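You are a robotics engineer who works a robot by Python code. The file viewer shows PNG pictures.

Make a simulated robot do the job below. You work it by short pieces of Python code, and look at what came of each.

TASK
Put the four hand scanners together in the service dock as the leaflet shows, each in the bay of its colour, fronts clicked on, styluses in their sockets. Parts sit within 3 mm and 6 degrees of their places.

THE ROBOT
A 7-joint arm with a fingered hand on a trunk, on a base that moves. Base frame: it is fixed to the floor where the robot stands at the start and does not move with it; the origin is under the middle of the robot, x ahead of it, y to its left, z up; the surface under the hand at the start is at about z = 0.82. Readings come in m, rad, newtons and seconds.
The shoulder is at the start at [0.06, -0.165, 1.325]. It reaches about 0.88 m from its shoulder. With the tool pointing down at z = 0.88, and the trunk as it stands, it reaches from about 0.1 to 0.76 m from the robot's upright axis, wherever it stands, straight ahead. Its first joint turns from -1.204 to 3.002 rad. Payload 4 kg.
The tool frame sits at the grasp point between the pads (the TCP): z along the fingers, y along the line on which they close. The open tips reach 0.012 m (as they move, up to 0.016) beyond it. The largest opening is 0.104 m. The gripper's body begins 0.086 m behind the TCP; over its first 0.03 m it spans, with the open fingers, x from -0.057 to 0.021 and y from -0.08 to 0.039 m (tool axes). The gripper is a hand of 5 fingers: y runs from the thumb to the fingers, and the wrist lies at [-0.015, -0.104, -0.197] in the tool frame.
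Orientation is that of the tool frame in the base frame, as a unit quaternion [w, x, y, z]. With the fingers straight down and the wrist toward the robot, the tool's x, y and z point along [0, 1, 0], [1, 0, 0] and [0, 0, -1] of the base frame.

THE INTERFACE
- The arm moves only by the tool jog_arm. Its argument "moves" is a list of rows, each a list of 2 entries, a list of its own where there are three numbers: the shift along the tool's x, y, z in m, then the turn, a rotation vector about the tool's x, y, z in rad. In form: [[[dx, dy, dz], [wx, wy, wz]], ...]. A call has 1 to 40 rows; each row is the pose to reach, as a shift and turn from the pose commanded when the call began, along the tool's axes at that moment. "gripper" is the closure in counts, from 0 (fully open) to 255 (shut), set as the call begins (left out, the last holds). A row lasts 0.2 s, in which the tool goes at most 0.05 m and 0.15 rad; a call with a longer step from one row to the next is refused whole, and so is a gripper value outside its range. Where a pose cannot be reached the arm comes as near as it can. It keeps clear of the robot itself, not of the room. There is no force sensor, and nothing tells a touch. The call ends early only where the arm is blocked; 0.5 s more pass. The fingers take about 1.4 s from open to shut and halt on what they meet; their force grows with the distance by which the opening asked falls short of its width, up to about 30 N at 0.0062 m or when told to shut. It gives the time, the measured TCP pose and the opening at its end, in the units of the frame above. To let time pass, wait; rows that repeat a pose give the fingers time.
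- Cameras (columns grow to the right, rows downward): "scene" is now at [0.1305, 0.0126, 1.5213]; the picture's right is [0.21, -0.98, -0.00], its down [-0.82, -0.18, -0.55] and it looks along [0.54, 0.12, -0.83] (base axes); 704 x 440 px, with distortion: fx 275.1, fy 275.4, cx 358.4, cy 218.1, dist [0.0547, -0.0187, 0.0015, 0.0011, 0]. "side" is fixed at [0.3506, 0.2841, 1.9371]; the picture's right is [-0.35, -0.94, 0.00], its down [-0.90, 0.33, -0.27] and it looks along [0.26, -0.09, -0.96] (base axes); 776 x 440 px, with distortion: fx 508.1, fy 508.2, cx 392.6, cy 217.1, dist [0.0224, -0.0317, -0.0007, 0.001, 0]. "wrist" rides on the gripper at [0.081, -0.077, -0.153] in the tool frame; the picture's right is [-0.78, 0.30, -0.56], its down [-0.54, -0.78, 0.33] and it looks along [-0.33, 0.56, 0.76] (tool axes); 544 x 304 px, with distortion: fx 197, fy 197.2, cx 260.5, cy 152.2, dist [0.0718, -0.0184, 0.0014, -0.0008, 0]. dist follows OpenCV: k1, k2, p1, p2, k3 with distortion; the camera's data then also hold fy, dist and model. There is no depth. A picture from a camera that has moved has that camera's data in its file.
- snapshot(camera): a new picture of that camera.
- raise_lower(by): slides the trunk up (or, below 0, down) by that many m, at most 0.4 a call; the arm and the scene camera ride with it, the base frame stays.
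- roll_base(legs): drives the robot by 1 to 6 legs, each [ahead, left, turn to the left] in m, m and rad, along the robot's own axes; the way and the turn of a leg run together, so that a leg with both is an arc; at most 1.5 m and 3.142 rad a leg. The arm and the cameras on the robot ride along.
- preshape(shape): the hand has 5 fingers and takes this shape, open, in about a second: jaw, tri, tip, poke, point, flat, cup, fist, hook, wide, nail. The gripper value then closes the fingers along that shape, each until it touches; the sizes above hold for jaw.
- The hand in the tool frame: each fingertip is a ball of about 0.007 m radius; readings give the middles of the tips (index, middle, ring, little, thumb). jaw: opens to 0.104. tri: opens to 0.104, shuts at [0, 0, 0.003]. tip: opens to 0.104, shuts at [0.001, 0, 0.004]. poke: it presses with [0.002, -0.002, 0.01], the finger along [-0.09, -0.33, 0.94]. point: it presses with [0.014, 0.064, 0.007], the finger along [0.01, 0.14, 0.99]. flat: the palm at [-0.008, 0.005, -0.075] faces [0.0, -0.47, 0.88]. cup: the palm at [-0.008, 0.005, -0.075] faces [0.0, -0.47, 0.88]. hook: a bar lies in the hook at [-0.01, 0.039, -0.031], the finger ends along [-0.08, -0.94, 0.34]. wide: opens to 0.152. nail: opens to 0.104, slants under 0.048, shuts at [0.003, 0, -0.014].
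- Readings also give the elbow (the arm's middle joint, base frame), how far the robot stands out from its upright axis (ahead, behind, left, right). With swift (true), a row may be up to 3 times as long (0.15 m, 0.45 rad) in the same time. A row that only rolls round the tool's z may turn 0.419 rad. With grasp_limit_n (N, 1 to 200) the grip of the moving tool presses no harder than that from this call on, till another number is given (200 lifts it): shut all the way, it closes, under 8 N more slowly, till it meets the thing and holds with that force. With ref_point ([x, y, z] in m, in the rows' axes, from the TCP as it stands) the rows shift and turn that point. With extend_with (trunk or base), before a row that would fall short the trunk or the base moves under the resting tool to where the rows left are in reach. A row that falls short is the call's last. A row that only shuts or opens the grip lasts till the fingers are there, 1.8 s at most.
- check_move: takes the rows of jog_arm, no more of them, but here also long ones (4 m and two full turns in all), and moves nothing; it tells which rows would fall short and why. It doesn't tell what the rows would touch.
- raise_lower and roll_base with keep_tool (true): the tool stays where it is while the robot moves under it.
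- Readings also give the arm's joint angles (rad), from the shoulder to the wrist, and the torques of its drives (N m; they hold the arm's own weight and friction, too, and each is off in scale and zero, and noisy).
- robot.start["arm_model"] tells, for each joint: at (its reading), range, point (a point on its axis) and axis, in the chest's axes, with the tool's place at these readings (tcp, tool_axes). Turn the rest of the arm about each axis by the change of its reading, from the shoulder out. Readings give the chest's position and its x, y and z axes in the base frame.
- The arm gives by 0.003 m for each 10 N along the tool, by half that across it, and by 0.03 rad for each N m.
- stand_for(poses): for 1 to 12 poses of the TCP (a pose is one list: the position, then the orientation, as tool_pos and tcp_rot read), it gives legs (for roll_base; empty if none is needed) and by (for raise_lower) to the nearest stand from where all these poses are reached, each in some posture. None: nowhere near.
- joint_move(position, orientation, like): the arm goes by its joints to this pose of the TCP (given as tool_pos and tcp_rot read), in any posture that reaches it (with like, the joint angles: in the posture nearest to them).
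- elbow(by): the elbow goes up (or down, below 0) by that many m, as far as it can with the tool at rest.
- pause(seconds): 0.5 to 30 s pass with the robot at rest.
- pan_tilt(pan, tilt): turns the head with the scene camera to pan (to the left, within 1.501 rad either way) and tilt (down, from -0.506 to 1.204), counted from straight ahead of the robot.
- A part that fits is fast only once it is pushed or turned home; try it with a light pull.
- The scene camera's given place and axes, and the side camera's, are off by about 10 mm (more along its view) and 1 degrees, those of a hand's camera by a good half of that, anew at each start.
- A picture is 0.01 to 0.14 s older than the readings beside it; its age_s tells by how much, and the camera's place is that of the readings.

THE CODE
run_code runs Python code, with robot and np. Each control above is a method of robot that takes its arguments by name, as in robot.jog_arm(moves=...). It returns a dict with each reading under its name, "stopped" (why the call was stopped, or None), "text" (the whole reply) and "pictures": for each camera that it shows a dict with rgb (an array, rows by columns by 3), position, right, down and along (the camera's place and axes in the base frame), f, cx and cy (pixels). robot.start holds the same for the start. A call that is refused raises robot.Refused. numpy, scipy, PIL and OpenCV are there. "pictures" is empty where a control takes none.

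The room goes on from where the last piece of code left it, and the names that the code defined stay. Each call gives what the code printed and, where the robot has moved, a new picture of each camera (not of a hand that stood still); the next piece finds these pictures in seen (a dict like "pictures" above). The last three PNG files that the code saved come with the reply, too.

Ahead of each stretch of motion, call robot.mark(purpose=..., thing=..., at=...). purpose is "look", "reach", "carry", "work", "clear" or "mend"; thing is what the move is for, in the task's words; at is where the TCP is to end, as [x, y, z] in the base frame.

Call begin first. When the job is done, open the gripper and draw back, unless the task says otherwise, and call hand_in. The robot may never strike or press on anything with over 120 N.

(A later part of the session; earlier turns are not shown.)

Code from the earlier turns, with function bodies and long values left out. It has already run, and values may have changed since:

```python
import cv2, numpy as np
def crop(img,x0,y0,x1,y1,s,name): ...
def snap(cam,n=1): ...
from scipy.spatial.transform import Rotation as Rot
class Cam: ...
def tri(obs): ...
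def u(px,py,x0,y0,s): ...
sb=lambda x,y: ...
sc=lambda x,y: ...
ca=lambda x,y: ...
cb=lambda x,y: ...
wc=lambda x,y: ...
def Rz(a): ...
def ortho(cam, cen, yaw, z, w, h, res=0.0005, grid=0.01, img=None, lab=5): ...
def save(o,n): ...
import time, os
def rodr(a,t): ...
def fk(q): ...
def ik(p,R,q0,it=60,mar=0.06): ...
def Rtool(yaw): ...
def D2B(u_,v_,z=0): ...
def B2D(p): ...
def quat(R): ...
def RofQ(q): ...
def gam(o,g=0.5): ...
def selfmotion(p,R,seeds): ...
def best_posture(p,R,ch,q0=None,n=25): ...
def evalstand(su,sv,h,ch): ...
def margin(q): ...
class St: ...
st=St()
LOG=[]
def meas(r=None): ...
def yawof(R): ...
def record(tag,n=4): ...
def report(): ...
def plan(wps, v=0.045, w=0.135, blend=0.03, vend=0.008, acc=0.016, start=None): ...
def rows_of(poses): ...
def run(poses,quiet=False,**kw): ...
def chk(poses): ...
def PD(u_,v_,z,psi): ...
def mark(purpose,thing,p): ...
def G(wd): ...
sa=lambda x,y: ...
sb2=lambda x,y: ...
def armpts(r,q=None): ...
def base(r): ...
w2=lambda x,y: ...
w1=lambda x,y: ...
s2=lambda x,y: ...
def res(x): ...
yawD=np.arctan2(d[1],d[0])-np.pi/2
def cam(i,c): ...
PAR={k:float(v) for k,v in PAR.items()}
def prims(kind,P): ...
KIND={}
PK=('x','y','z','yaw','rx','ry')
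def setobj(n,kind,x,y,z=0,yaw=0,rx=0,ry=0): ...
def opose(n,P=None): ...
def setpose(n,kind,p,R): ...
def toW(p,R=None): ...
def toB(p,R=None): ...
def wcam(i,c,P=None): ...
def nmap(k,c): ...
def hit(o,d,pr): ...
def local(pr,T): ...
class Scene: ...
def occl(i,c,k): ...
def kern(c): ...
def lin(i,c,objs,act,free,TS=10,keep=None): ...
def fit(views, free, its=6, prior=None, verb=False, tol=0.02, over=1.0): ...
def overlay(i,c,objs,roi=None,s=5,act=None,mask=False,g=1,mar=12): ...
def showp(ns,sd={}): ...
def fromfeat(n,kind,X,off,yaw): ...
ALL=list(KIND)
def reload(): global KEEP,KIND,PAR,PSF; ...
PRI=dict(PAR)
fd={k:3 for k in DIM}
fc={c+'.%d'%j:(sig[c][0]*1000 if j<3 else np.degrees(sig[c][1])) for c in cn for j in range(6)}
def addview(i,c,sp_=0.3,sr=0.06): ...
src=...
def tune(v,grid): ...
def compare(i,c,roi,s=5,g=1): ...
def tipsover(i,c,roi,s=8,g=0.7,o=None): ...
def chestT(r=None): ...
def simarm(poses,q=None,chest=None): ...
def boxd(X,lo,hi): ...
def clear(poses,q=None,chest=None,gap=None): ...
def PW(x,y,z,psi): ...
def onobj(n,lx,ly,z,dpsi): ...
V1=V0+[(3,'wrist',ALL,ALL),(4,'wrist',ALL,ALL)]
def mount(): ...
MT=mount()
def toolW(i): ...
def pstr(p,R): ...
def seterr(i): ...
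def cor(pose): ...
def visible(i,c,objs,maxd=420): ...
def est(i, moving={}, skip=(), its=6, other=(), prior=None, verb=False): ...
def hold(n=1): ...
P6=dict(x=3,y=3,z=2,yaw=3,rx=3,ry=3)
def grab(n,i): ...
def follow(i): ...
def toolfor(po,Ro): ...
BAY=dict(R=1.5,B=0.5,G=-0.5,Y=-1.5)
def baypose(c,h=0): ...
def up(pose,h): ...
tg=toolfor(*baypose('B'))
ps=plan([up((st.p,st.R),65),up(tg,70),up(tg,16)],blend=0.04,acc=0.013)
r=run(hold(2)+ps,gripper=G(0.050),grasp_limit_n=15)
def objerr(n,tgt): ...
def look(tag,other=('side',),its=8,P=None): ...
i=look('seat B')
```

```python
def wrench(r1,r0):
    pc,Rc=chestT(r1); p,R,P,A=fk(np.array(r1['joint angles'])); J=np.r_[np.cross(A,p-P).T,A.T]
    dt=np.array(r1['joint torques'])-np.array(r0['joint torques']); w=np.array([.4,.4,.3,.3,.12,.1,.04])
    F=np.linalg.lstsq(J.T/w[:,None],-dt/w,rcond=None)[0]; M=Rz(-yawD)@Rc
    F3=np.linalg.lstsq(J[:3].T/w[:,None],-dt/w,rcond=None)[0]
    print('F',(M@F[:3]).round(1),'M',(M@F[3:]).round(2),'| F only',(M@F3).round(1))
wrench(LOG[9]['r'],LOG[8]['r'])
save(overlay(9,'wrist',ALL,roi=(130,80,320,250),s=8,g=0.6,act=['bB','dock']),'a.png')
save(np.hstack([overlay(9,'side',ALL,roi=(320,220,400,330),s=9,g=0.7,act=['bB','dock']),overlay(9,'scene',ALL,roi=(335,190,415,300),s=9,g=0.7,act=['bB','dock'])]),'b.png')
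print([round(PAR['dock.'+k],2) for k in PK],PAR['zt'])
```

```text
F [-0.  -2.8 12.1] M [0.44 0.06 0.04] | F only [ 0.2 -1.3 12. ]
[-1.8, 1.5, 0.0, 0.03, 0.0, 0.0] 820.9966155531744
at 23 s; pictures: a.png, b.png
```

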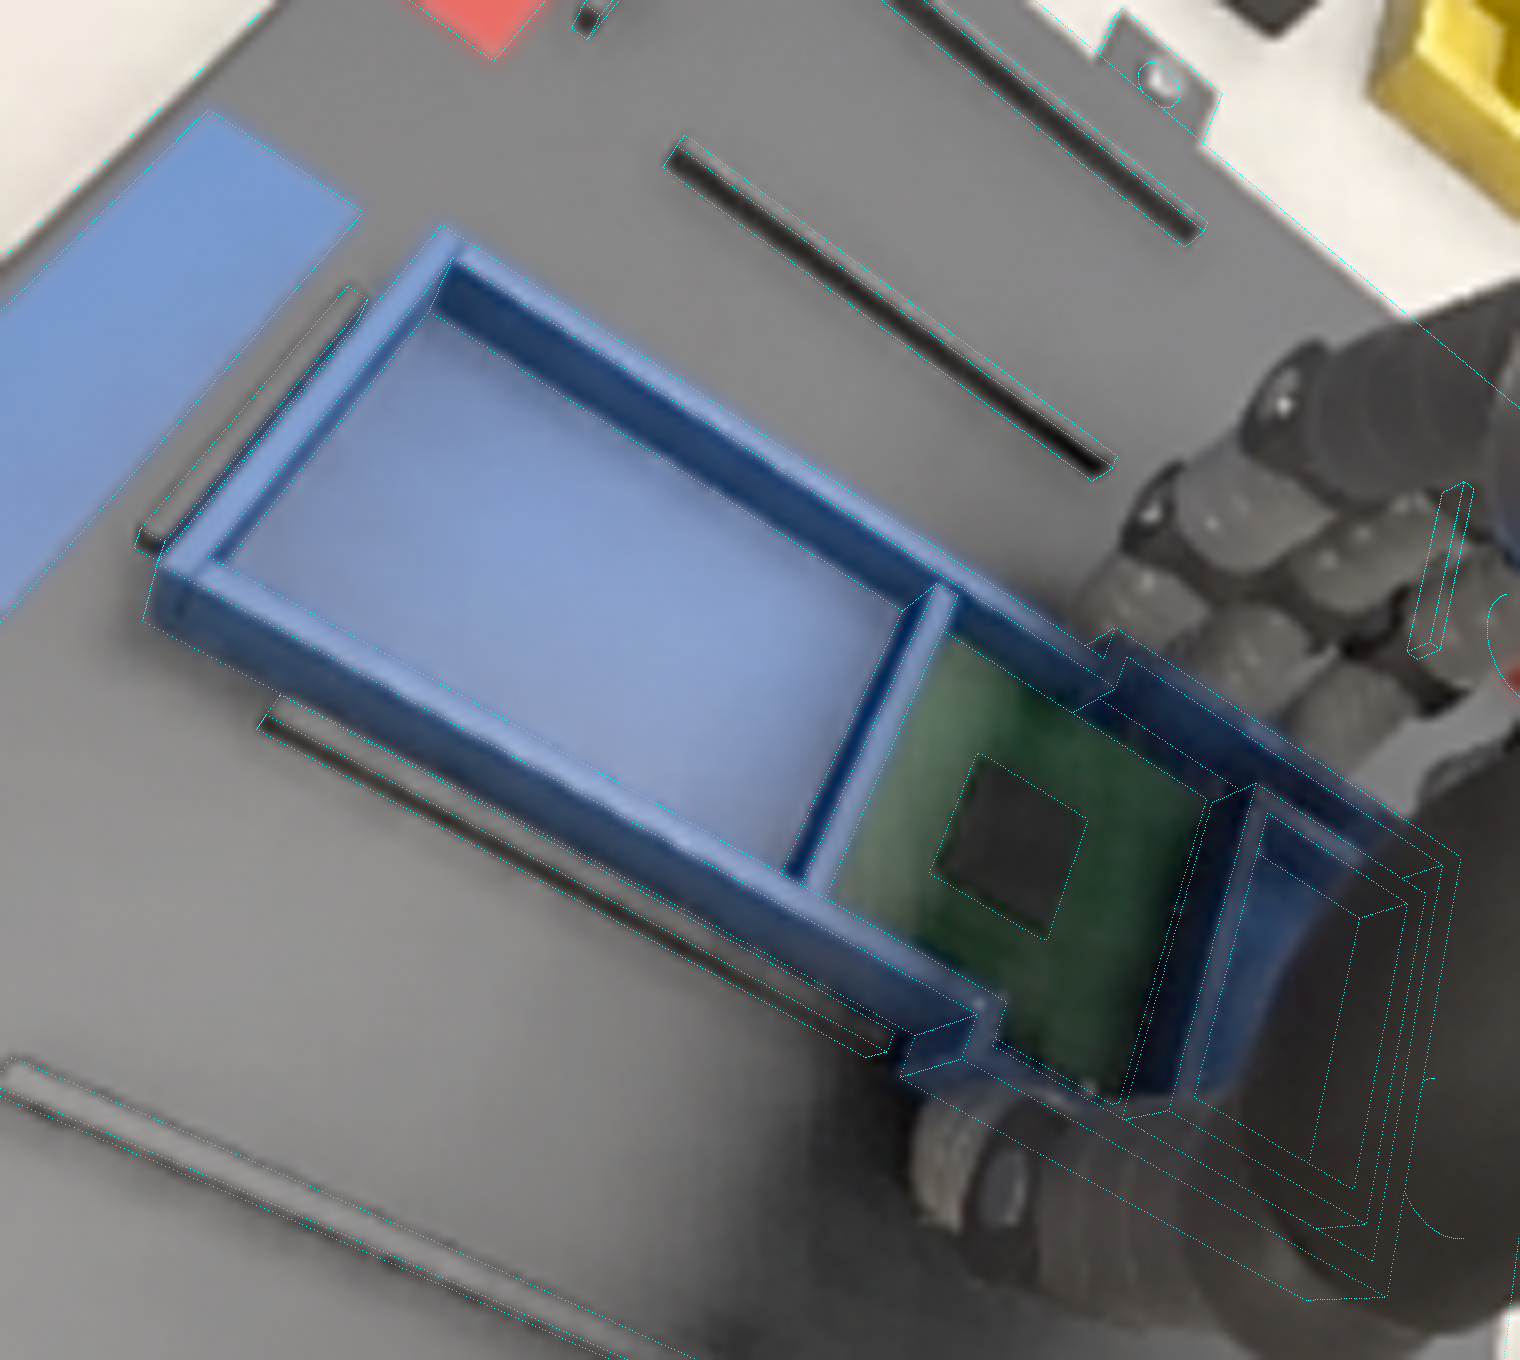

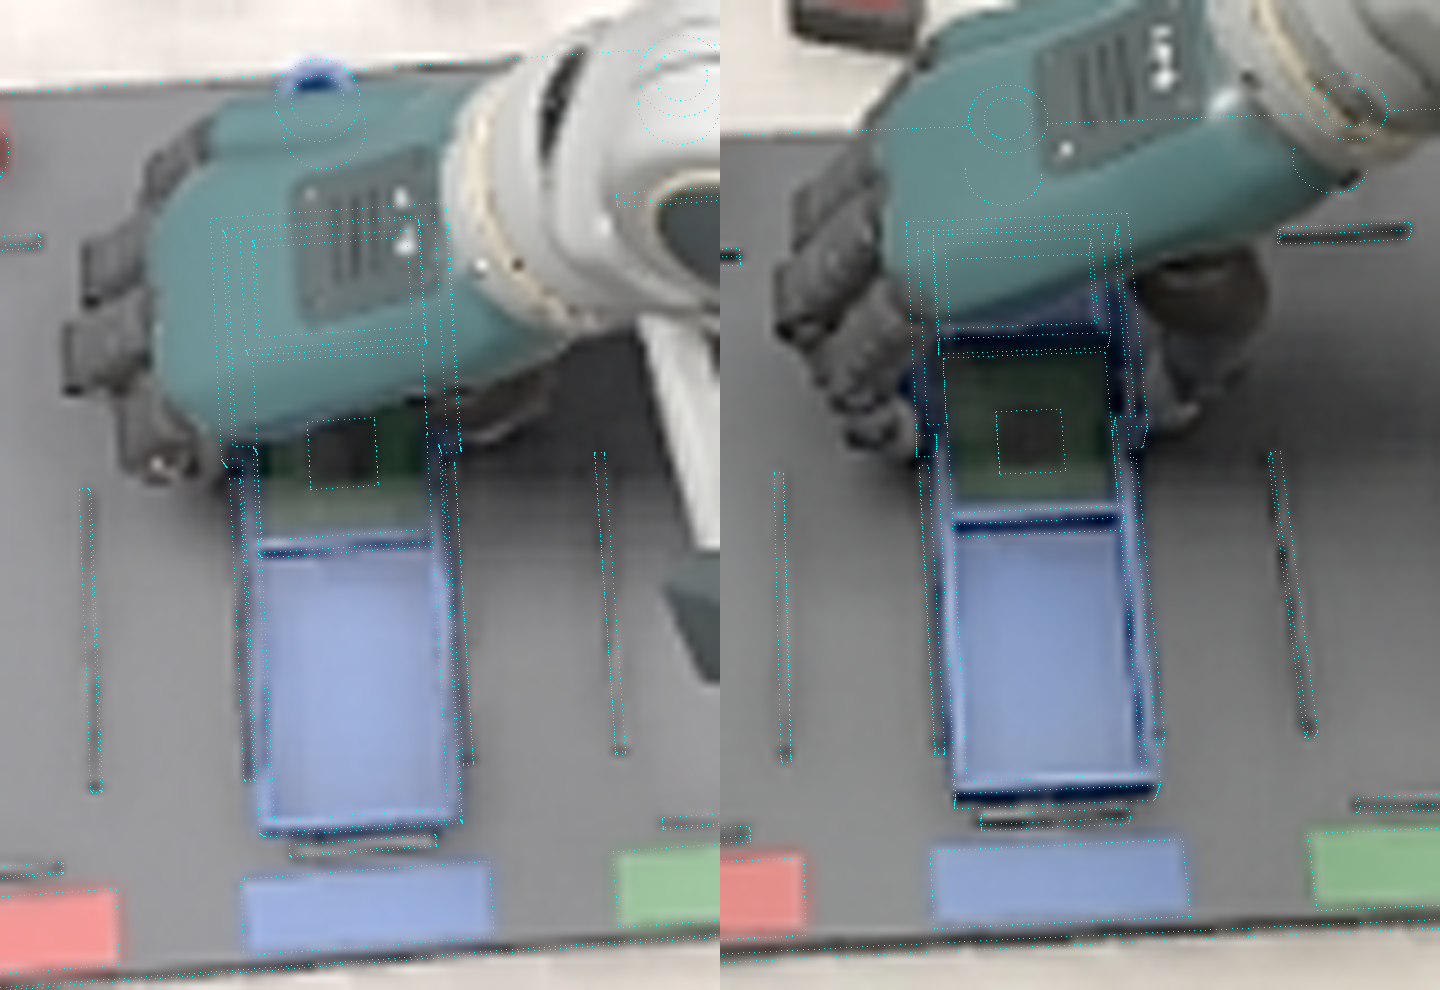

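```python
a=LOG[8]['pics']['wrist']['rgb']; b=LOG[9]['pics']['wrist']['rgb']; x0,y0,x1,y1=135,95,330,255
z=lambda im:cv2.resize(im[y0:y1,x0:x1],None,fx=7,fy=7,interpolation=cv2.INTER_CUBIC)
save(z(gam(a,0.55)),'a.png'); save(z(gam(b,0.55)),'b.png')
an=np.stack([gam(a,.6).mean(2),gam(b,.6).mean(2),gam(b,.6).mean(2)],-1).astype(np.uint8); save(z(an),'c.png')
est(9,{'bB':P6},other=['side','scene'],its=8); objerr('bB',baypose('B'))
```

```text
fit [7.4, 8.7, 7.4] step 0.02 view corr [ 0.52  1.58  1.18 -0.02  0.02  0.02] | tool [ 24.56  46.55 847.41] yaw 90.67 tilt [0.7  1.25]
bB       x -0.68(0.03) y 45.96(0.07) z 13.09(0.11) yaw -0.21(0.07) rx -0.48(0.10) ry -2.28(0.13)
bB off target [ 1.15 -0.47  4.4 ] ypr [-0.25 -2.28 -0.48]
at 23 s; pictures: a.png, b.png, c.png
```

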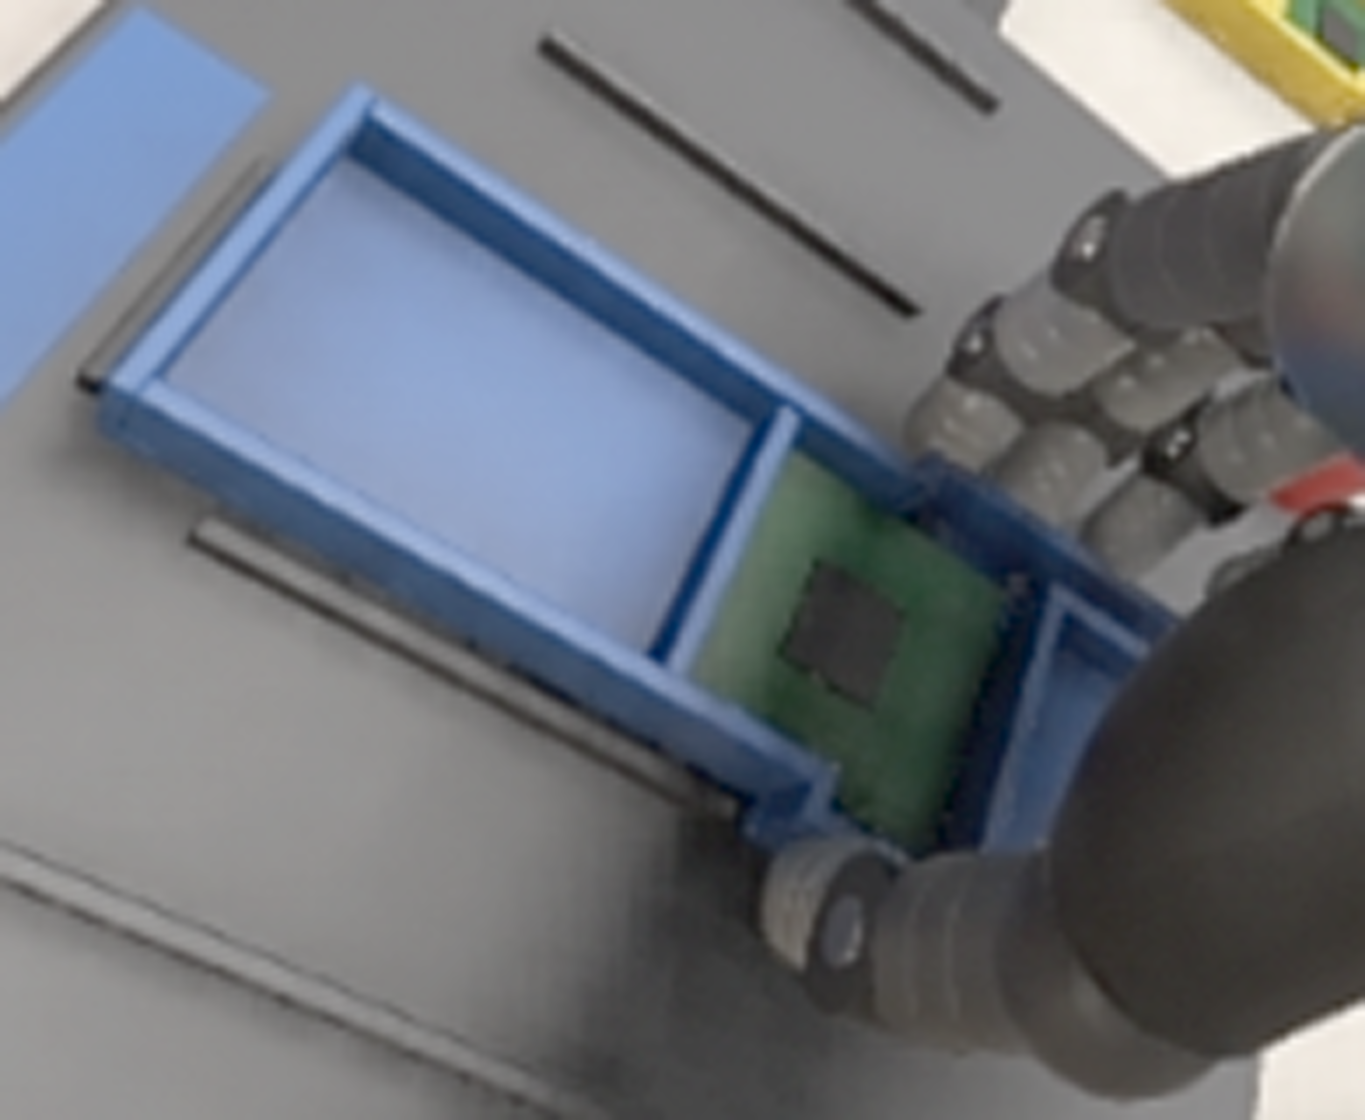

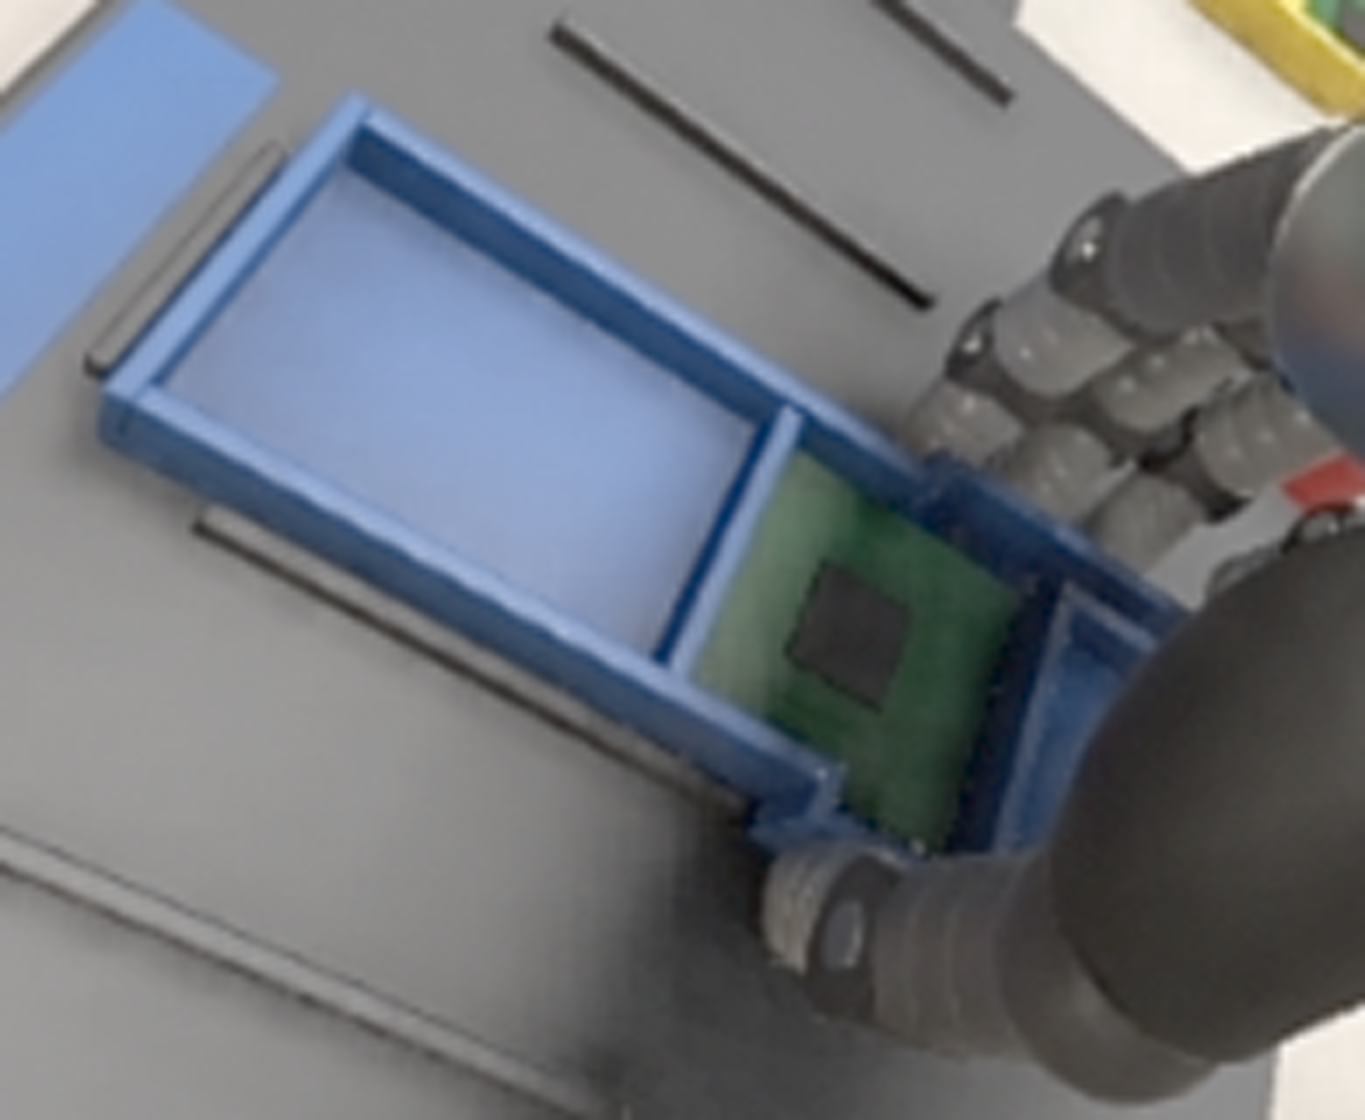

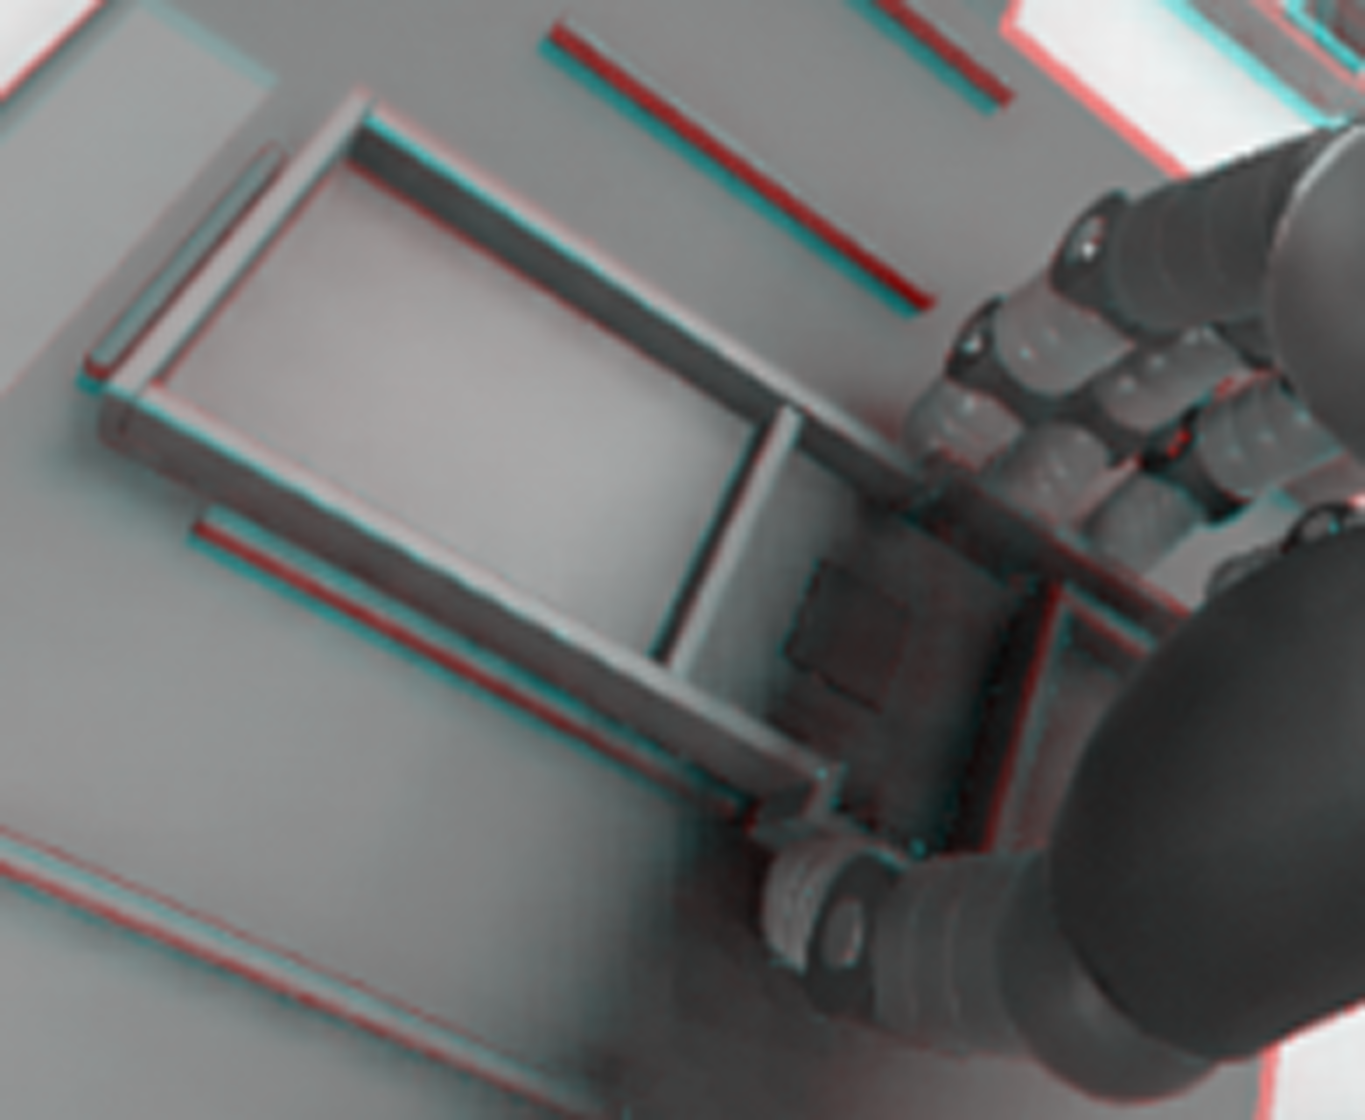

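```python
def inst(n,i,new=None):
    new=new or '%s_%d'%(n,i); KIND[new]=KIND[n]
    for k in PK: PAR[new+'.'+k]=PAR[n+'.'+k]
    return new
def viewprior(i):
    # half way between the camera's given pose and the pose that the tool reading implies
    p,R=toW(*meas(LOG[i]['r'])); P=dict(PAR)
    for j in range(6):P['v%dwrist.%d'%(i,j)]=0
    k=wcam(i,'wrist',P); d=np.r_[p+R@MT[0]-k.C,np.degrees(Rot.from_matrix(R@MT[1]@k.R.T).as_rotvec())]
    return d
for i in range(len(LOG)): print(i,viewprior(i).round(2),np.round([PAR['v%dwrist.%d'%(i,j)] for j in range(6)],2))
cur={k:PAR['bB.'+k] for k in PK}
inst('bB',9); setobj('bB_8','back',-1.17,46.71,15.07,-0.47,0.14,-0.34); setobj('bB_7','back',-1.34,46.41,23.14,0.56,-1.1,-0.88); setobj('bB_0','back',315,261.3,0,0.21)
REST=[n for n in ALL if n!='bB']
VA=[(i,c,REST+['bB_0'],REST+['bB_0']) for i,c,_,_ in V1]+[(5,'wrist',REST+['bB_0'],visible(5,'wrist',REST+['bB_0']))]
VA+=[(i,'wrist',REST+['bB_%d'%i],visible(i,'wrist',REST+['bB_%d'%i])) for i in(7,8,9)]+[(9,'side',REST+['bB_9'],['bB_9','dock']),(9,'scene',REST+['bB_9'],['bB_9','dock'])]
fp={n+'.'+k:5 for n in REST+['bB_0'] for k in(('x','y') if KIND[n]=='sty' else('x','y','yaw'))}
fp.update({'bB_%d.%s'%(i,k):3 for i in(7,8,9) for k in PK}); fp.update({'dock.rx':0.3,'dock.ry':0.3})
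fv={}
for i,c,_,_ in VA:
    if c!='side': fv.update(addview(i,c,0.6,0.12))
for i,c,_,_ in VA:
    if c=='wrist':
        for j,v_ in enumerate(viewprior(i)): PRI['v%dwrist.%d'%(i,j)]=v_/2
pri={k:v for k,v in PRI.items() if k in fd or k in fc or k in fv}
t=time.time(); sd=fit(VA,{**fp,**fd,**fc,**fv},its=6,prior=pri,verb=True,over=1.2); print(time.time()-t)
print(' '.join('%s %.2f'%(k,PAR[k]) for k in list(fd)+list(fc))); showp(['dock','bB_7','bB_8','bB_9'],sd)
MT=mount(); print(MT[0])
for i in range(len(LOG)): print(i,viewprior(i).round(2),np.round([PAR['v%dwrist.%d'%(i,j)] for j in range(6)],2))
```

```text
0 [ 0.58 -1.3   0.44  0.01  0.08  0.14] [ 0.1  -0.42  0.09 -0.04  0.08  0.04]
1 [ 0.04 -0.21 -1.03 -0.01  0.07 -0.05] [ 0.26  0.45 -0.21 -0.06 -0.   -0.01]
2 [ 0.48  0.22  0.48 -0.04 -0.03 -0.16] [ 0.13 -0.05  0.22 -0.04 -0.01 -0.14]
3 [-1.    0.9   1.11  0.1  -0.06 -0.04] [-0.48  0.33  0.41  0.03  0.07 -0.  ]
4 [-0.49 -0.61 -1.    0.03 -0.03  0.11] [ 0.23 -0.44 -0.52  0.15  0.02  0.1 ]
5 [-0.61 -0.96 -0.24  0.11 -0.06  0.06] [-0.42  0.43  0.22  0.12  0.07  0.01]
6 [-0.57 -0.57 -0.12  0.01  0.01 -0.01] [-0.54  0.54  0.14  0.12  0.09  0.02]
7 [-0.58  0.57 -1.33 -0.08  0.03  0.09] [ 0.32  1.43 -1.51 -0.07  0.05  0.04]
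8 [-1.17  0.48  0.05  0.15 -0.04 -0.09] [ 0.31  1.45  0.9   0.01  0.02 -0.05]
9 [0.8  0.44 1.87 0.01 0.04 0.06] [ 0.52  1.58  1.18 -0.02  0.02  0.02]
0 [8.0, 7.6, 5.8, 6.1, 6.0, 7.2, 6.6, 6.9, 7.1, 7.5, 7.4, 7.4, 8.7, 7.4] step 1.09 side.1
1 [8.1, 7.6, 5.9, 6.2, 6.1, 7.3, 6.8, 6.8, 6.8, 7.0, 6.8, 6.7, 8.8, 7.4] step 0.72 bc1
2 [8.1, 7.6, 5.9, 6.2, 6.1, 7.3, 6.8, 6.8, 6.8, 6.9, 6.7, 6.6, 8.8, 7.4] step 0.37 bc1
3 [8.1, 7.6, 5.9, 6.2, 6.1, 7.3, 6.8, 6.8, 6.8, 6.9, 6.7, 6.6, 8.8, 7.4] step 0.38 bc1
4 [8.1, 7.6, 5.9, 6.2, 6.2, 7.3, 6.8, 6.8, 6.7, 6.9, 6.6, 6.6, 8.8, 7.4] step 0.37 bc1
5 [8.1, 7.6, 5.9, 6.2, 6.2, 7.3, 6.9, 6.7, 6.6, 6.9, 6.6, 6.6, 8.8, 7.4] step 0.34 bc1
205.85159969329834
bL 74.74 bwn 23.88 bww 28.87 bxs 15.10 bt 2.75 bH 14.67 bfl 3.38 bd0 -7.97 bd1 -5.02 bHd 12.76 bp0 41.90 bp1 44.78 bp2 68.94 bp3 71.63 bpy0 19.00 bpy1 21.97 bHp 12.80 bc0 -4.71 bc1 41.20 bcy 20.92 bcz 1.50 bcx 15.90 bcs 8.21 bcz2 1.09 fL 74.72 fwn 23.86 fww 28.86 fxs 14.57 fh1 11.95 fh2 12.24 fb0 19.34 fb1 69.93 fby 23.85 fs0 23.13 fs1 66.08 fsy 21.01 fo0 -3.48 fo1 8.80 foy 15.78 fk0 -16.69 fkp 13.97 fkx 4.27 fky 4.85 fkq 12.97 fkh 0.82 aL 30.88 aW 20.24 aH 18.90 alx 19.75 aly 13.71 mL 18.04 mW 10.95 mH 18.66 mlx 10.94 mly 4.81 dx0 -103.95 dx1 116.72 dW 184.09 dH 8.82 dp 89.97 dl0 -100.81 dl1 -83.03 dly 29.94 dr0 25.41 dr1 27.49 drx0 -59.79 drx1 13.51 drH 5.08 de0 76.18 de1 78.19 dey 17.67 dsx 101.80 dsr 10.42 dsi 6.43 dsH 36.74 dtx 12.10 dty 206.99 dtH 2.02 dsy 196.40 dscr 4.25 rL 100.15 rW 20.23 rH 2.36 rp 50.12 rr 11.73 rsH 28.73 sr 5.57 zt 821.00 sR.z 102.39 sG.z 104.76 sB.z 102.83 sY.z 103.44 side.0 1.93 side.1 -10.07 side.2 -9.50 side.3 0.39 side.4 0.86 side.5 0.61 scene.0 -8.53 scene.1 -3.77 scene.2 4.44 scene.3 1.27 scene.4 1.57 scene.5 0.41 wrist.0 -6.02 wrist.1 0.39 wrist.2 -0.71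 wrist.3 -0.37 wrist.4 -0.00 wrist.5 -0.47
dock     x -1.50(0.39) y 1.16(0.39) z 0.00 yaw 0.02(0.05) rx 0.03(0.01) ry 0.00(0.03)
bB_7     x -0.91(0.39) y 46.27(0.40) z 22.81(0.14) yaw 0.58(0.10) rx -0.90(0.12) ry -0.90(0.17)
bB_8     x -0.81(0.39) y 46.56(0.40) z 14.83(0.13) yaw -0.47(0.10) rx 0.28(0.12) ry -0.42(0.16)
bB_9     x -0.24(0.39) y 45.81(0.40) z 12.84(0.12) yaw -0.18(0.09) rx -0.33(0.11) ry -2.30(0.14)
[  86.29598327  -78.90753305 -149.94743858]
0 [ 0.64 -1.5   0.42  0.    0.1   0.13] [ 0.45 -0.96  0.14  0.01  0.17  0.06]
1 [ 0.16 -0.39 -1.06 -0.02  0.09 -0.07] [-0.03  0.02 -0.16 -0.04  0.02 -0.  ]
2 [ 0.64  0.08  0.46 -0.06 -0.01 -0.17] [-0.25 -0.04  0.4  -0.07 -0.01 -0.14]
3 [-0.83  0.76  1.09  0.09 -0.05 -0.05] [-0.95  0.27  0.51  0.    0.06 -0.01]
4 [-0.27 -0.61 -1.02  0.   -0.02  0.1 ] [ 0.08 -1.21 -0.57  0.17  0.03  0.12]
5 [-0.39 -0.95 -0.26  0.09 -0.06  0.05] [-0.72 -0.28  0.26  0.11  0.05  0.02]
6 [-0.36 -0.57 -0.14 -0.01  0.01 -0.02] [-0.54  0.54  0.14  0.12  0.09  0.02]
7 [-0.36  0.57 -1.36 -0.1   0.03  0.08] [-0.04  0.63 -1.81 -0.03 -0.    0.04]
8 [-0.95  0.48  0.03  0.13 -0.04 -0.1 ] [-0.18  0.71  0.48  0.07 -0.07 -0.04]
9 [ 1.01  0.44  1.85 -0.01  0.04  0.05] [ 0.08  0.82  0.9   0.03 -0.07  0.02]
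at 23 s; pictures: none, as the robot has not moved
```

```python
src=src.replace("for a,b in((P['de0'],P['de1']),(-P['de1'],-P['de0'])):B(a,b,y-P['dey'],y+P['dey'],H,H+P['drH'],0)","for a,b,hh in((P['de0'],P['de1'],P['deH']),(-P['df1'],-P['df0'],P['dfH'])):B(a,b,y-P['dey'],y+P['dey'],H,H+hh,0)")
PAR.update(deH=5.1,dfH=5.1,df0=76.2,df1=78.3); reload()
sd=fit([(i,c,o,['dock']) for i,c,o,a in VA if i in(0,1,2,3,7,8)],{k:3 for k in['de0','de1','deH','df0','df1','dfH','dr0','dr1','drH']},its=5,over=1.2)
print({k:(round(PAR[k],2),round(v,2)) for k,v in sd.items()})
crop(gam(LOG[3]['pics']['wrist']['rgb'],0.7),130,140,270,304,9,'a.png')
crop(gam(LOG[7]['pics']['wrist']['rgb'],0.7),215,0,400,140,8,'b.png')
crop(gam(LOG[5]['pics']['wrist']['rgb'],0.7),90,0,230,60,10,'c.png')
```

```text
{'de0': (76.19, np.float64(0.05)), 'de1': (78.45, np.float64(0.22)), 'deH': (5.05, np.float64(0.17)), 'df0': (76.15, np.float64(0.02)), 'df1': (78.1, np.float64(0.05)), 'dfH': (5.67, np.float64(0.19)), 'dr0': (25.41, np.float64(0.02)), 'dr1': (27.49, np.float64(0.02)), 'drH': (5.05, np.float64(0.04))}
at 23 s; pictures: a.png, b.png, c.png
```

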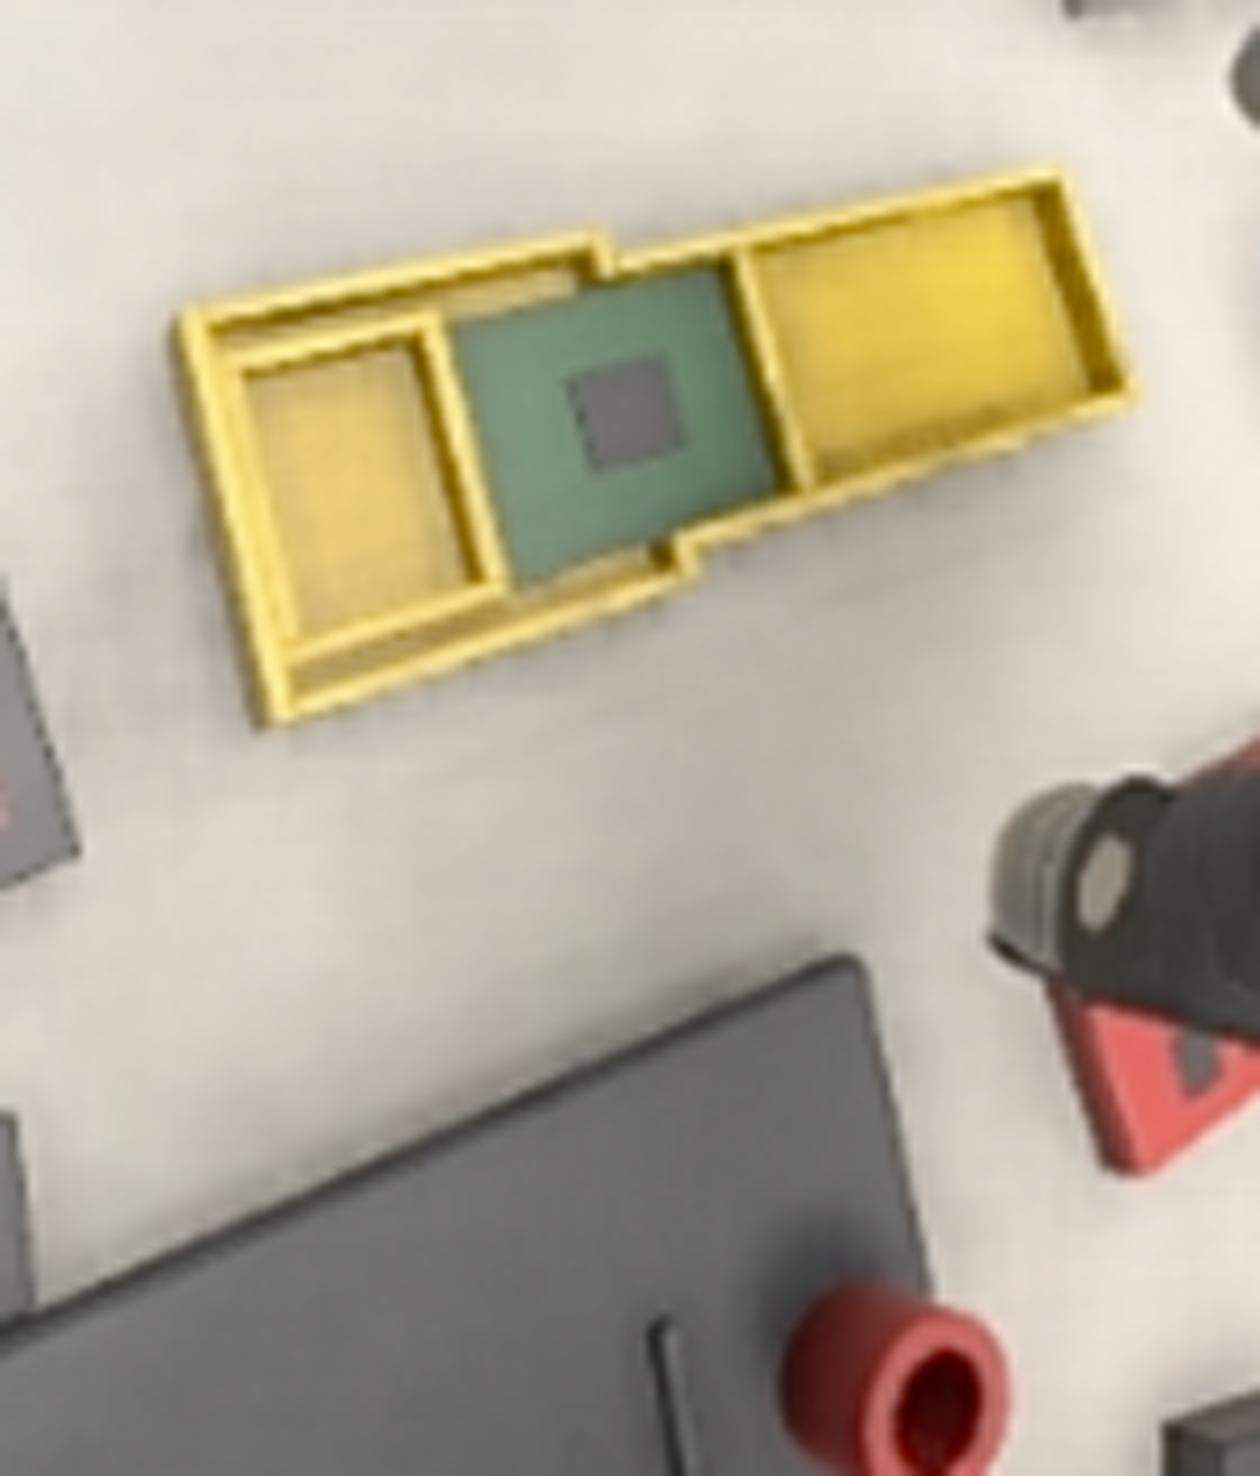

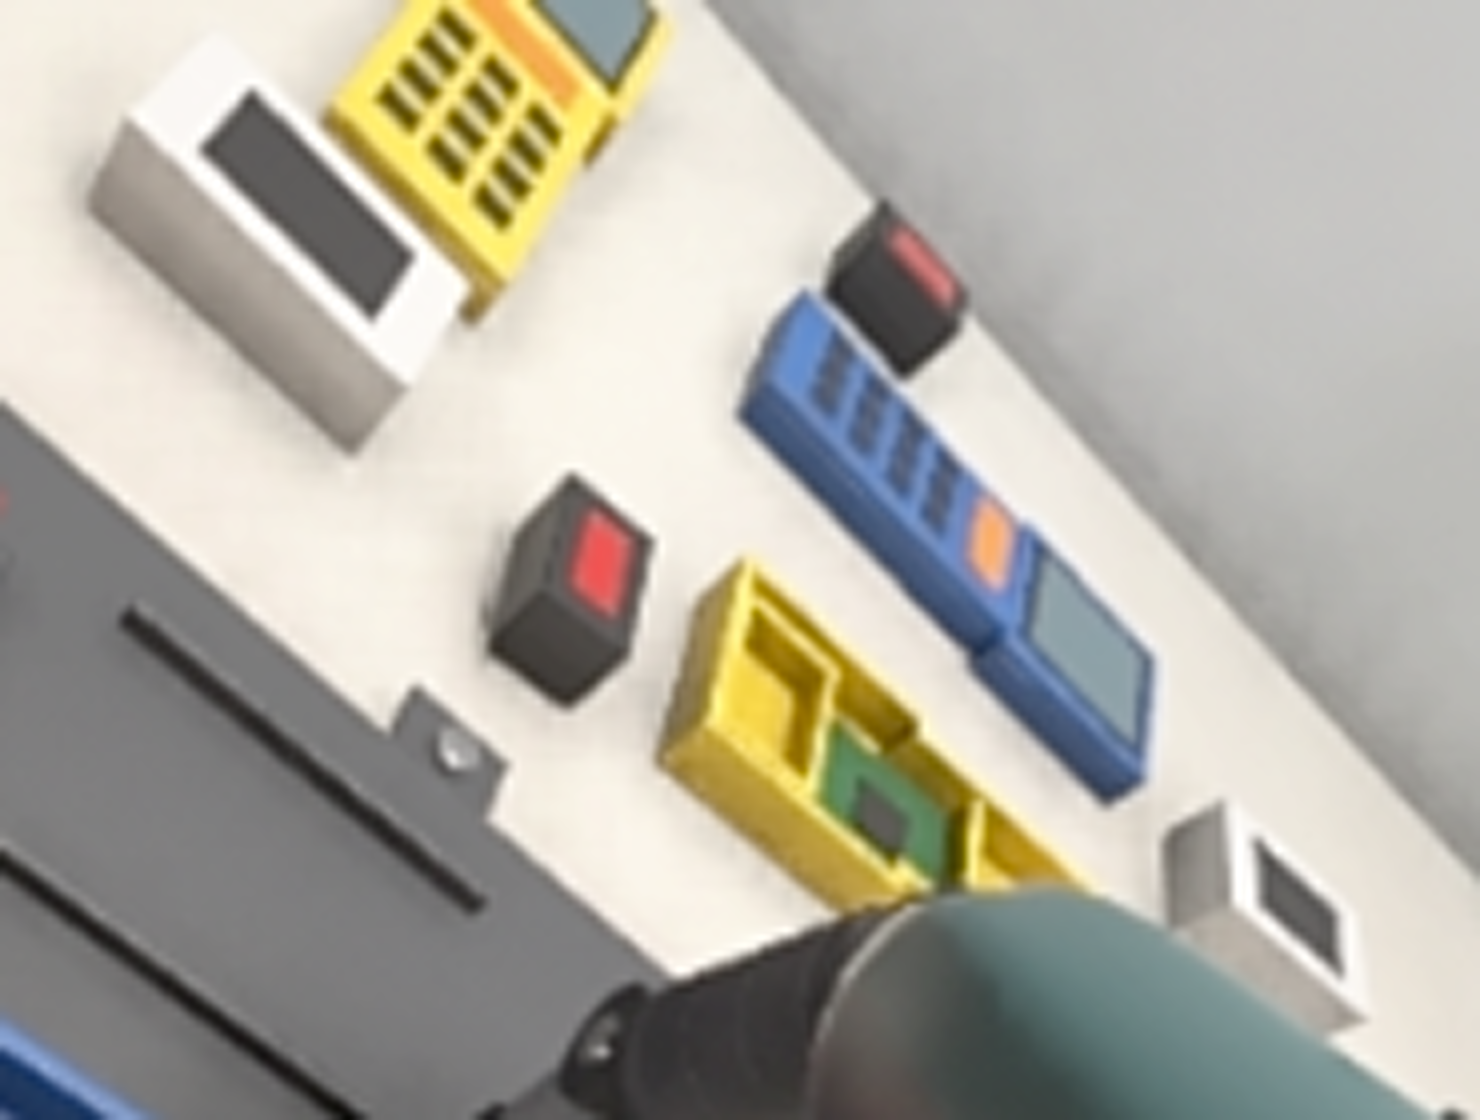

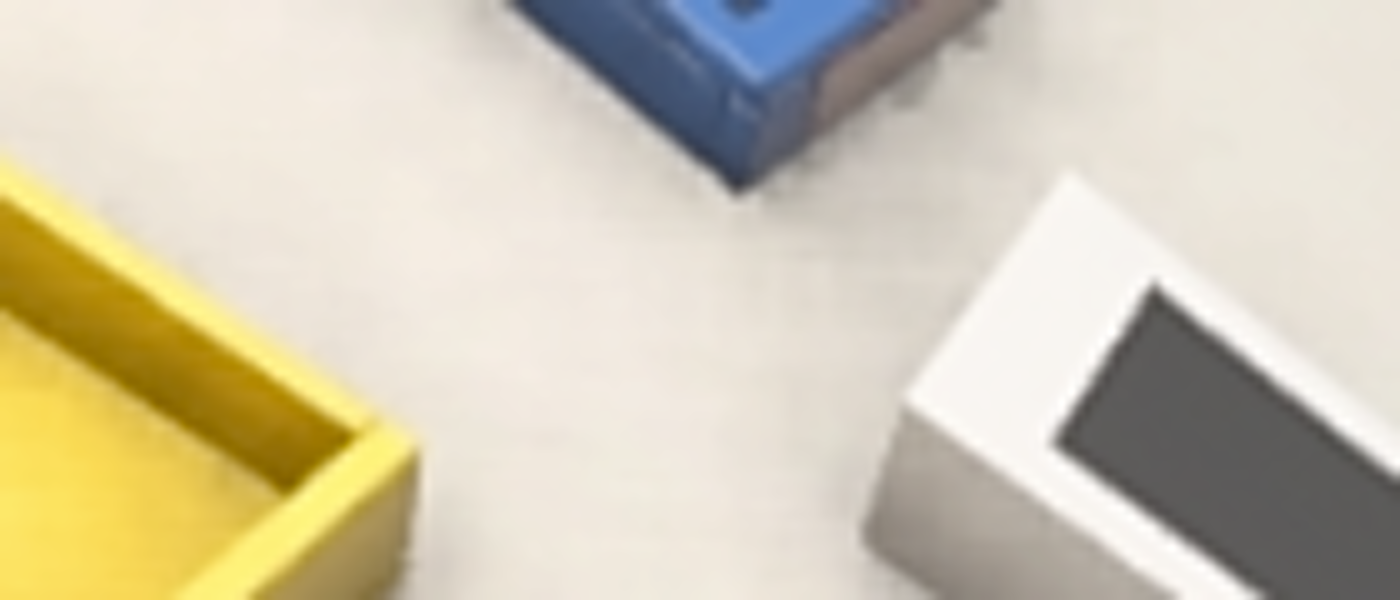

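```python
def sh(dx,dy,dz,pose=None):
    p,R=pose or (st.p,st.R); return (p+Rz(yawD)@np.array([dx,dy,dz])/1000,R)
mark('mend','blue back',sh(-1.7,0.3,0)[0])
for k in PK: PAR['bB.'+k]=PAR['bB_9.'+k]
grab('bB',9)
run([sh(-0.6,0,3),sh(-1.7,0.3,3),sh(-1.7,0.3,1.5),sh(-1.7,0.3,0)]); i=look('seat B2',other=['side','scene']); objerr('bB',baypose('B')); wrench(st.r,LOG[8]['r'])
```

```text
in hand [24.06 -0.07 14.01] [-0.84 -3.46 -1.09]
t=24.1 stopped None | dock [ 21.7  45.  844.8] yaw 90.94 err mm [ 0.  -1.4  0.6] rot err deg [-0.23  0.16  0.17] gap 0.0519
  q [0.939, 1.564, -1.663, 2.248, 1.398, -0.408, -0.45] tau [2.96, 5.31, 2.44, 2.62, -0.04, 0.72, 0.01] elbow [-0.023 -0.32   1.213]
fit [6.8, 8.0, 7.2] step 0.03 view corr [ 0.76  0.36 -0.4   0.09 -0.04 -0.04] | tool [ 22.14  46.01 844.34] yaw 90.76 tilt [0.62 1.4 ]
bB       x -2.46(0.03) y 45.63(0.07) z 9.84(0.10) yaw 0.27(0.07) rx -0.32(0.10) ry 0.07(0.13)
in hand [24.27 -0.19 14.09] [-0.49 -1.32 -0.95]
arm err [ 0.42 -0.37  0.13] [-0.19  0.08 -0.01]
bB off target [-0.95 -0.51  0.99] ypr [ 0.25  0.07 -0.36]
F [ 1.6 -4.   7.9] M [0.15 0.47 0.41] | F only [ 0.5 -3.6  7.3]
at 24 s; pictures: scene, wrist, side
```

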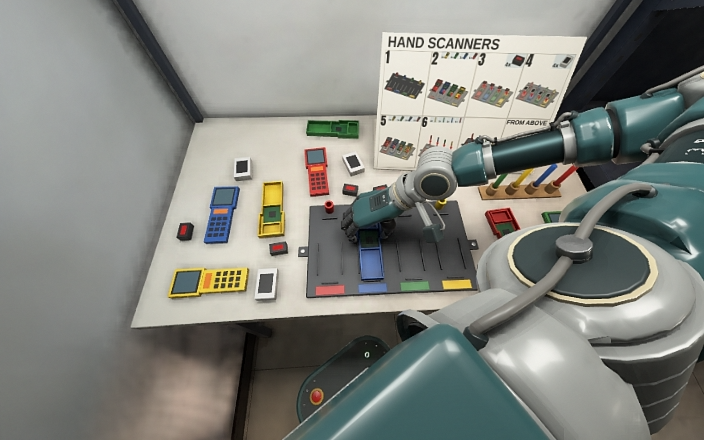

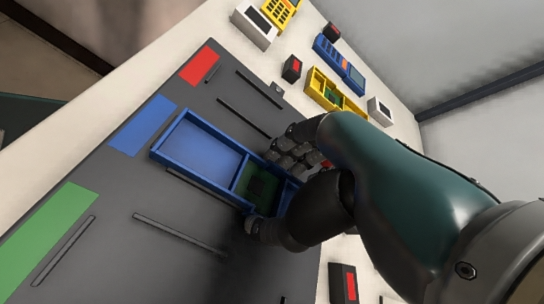

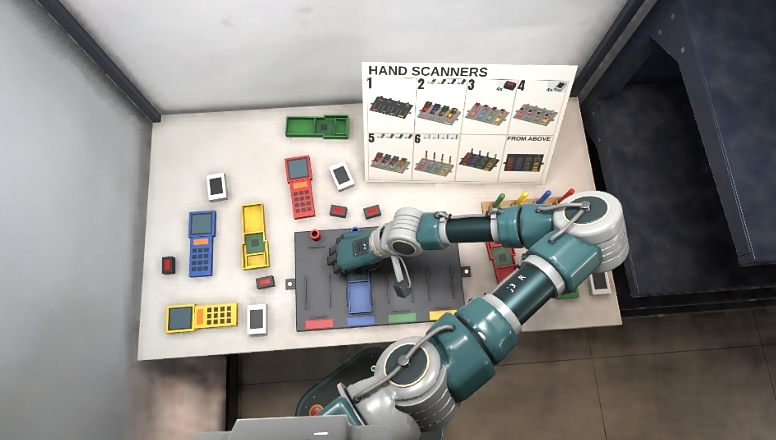

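```python
ZB=9.8
def baypose(c,h=0):
    p,R=opose('dock'); return p+R@[0,BAY[c]*PAR['dp'],ZB+h],R
def onbay(c,lx,z,psi):
    p,R=baypose(c); q=p+R@[lx,0,0]; return PW(q[0],q[1],PAR['zt']+z,psi)
def yawpath(a,b,psi0,psi1,n=None):
    n=n or max(int(abs(psi1-psi0)/60)+1,1); return [(a[0]+(b[0]-a[0])*t,Rtool(yawD+np.radians(psi0+(psi1-psi0)*t))) for t in np.arange(1,n+1)/n]
def tryp(w,**k):
    ps=plan(w,**k); clear(ps); r=robot.check_move(moves=rows_of(ps[::max(1,int(np.ceil(len(ps)/39)))]+ps[-1:])); print(len(ps),r['text'].split('fingertips')[0]); return ps
cur=(st.p,st.R)
for name,gx,pa,pb in[('A',58,93.6,-90),('B',28,273.6,90),('C',28,-86.4,90)]:
    g_=onobj('bY',gx,0,13,pa-PAR['bY.yaw']); d_=onbay('Y',gx,23,pb); print(name)
    tryp([up(cur,60)]+yawpath(up(cur,60),up(g_,60),90,pa)+[g_,up(g_,70)]+yawpath(up(g_,70),up(d_,60),pa,pb)+[d_])
```

```text
A
sim ok False q_end [ 0.3   1.45 -0.95  2.24  0.95 -1.8   3.  ] margin 0.00 maxstep 0.20 elbow [ -18. -313. 1178.] {}
37 would fall short: row 21, 22, 23, 24, 25, 26, 27, 28, 29, 30, 31, 35 (row 21: joint 4 at its end (1 is at the shoulder); short by 0.015 m and 0.122 rad; another posture of the arm reaches the last pose; with extend_with the robot looks for a place from which the rows are in reach)

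B
sim ok False q_end [ 1.26  1.99 -2.04  2.05  2.22 -0.61 -1.59] margin 0.00 maxstep 0.16 elbow [-151. -377. 1257.] {'styl': (81, 'wrist')}
56 would fall short: row 14, 15, 16 (row 14: joint 6, 7 at its end (1 is at the shoulder); short by 0.002 m and 0.314 rad; another posture of the arm reaches the last pose; with extend_with the robot looks for a place from which the rows are in reach)

C
sim ok False q_end [ 1.34  2.01 -2.09  2.05  2.16 -0.64 -1.54] margin 0.00 maxstep 0.50 elbow [-160. -379. 1247.] {'wallL': (89, 'fore'), 'styl': (81, 'wrist')}
54 would fall short: row 5, 12, 13, 14, 15, 16, 21, 22, 23, 24, 25, 26, 27, 28 (row 5: joint 4 at its end (1 is at the shoulder); short by 0.004 m and 0.07 rad; another posture of the arm reaches the last pose; with extend_with the robot looks for a place from which the rows are in reach)
at 24 s; pictures: scene, wrist, side
```

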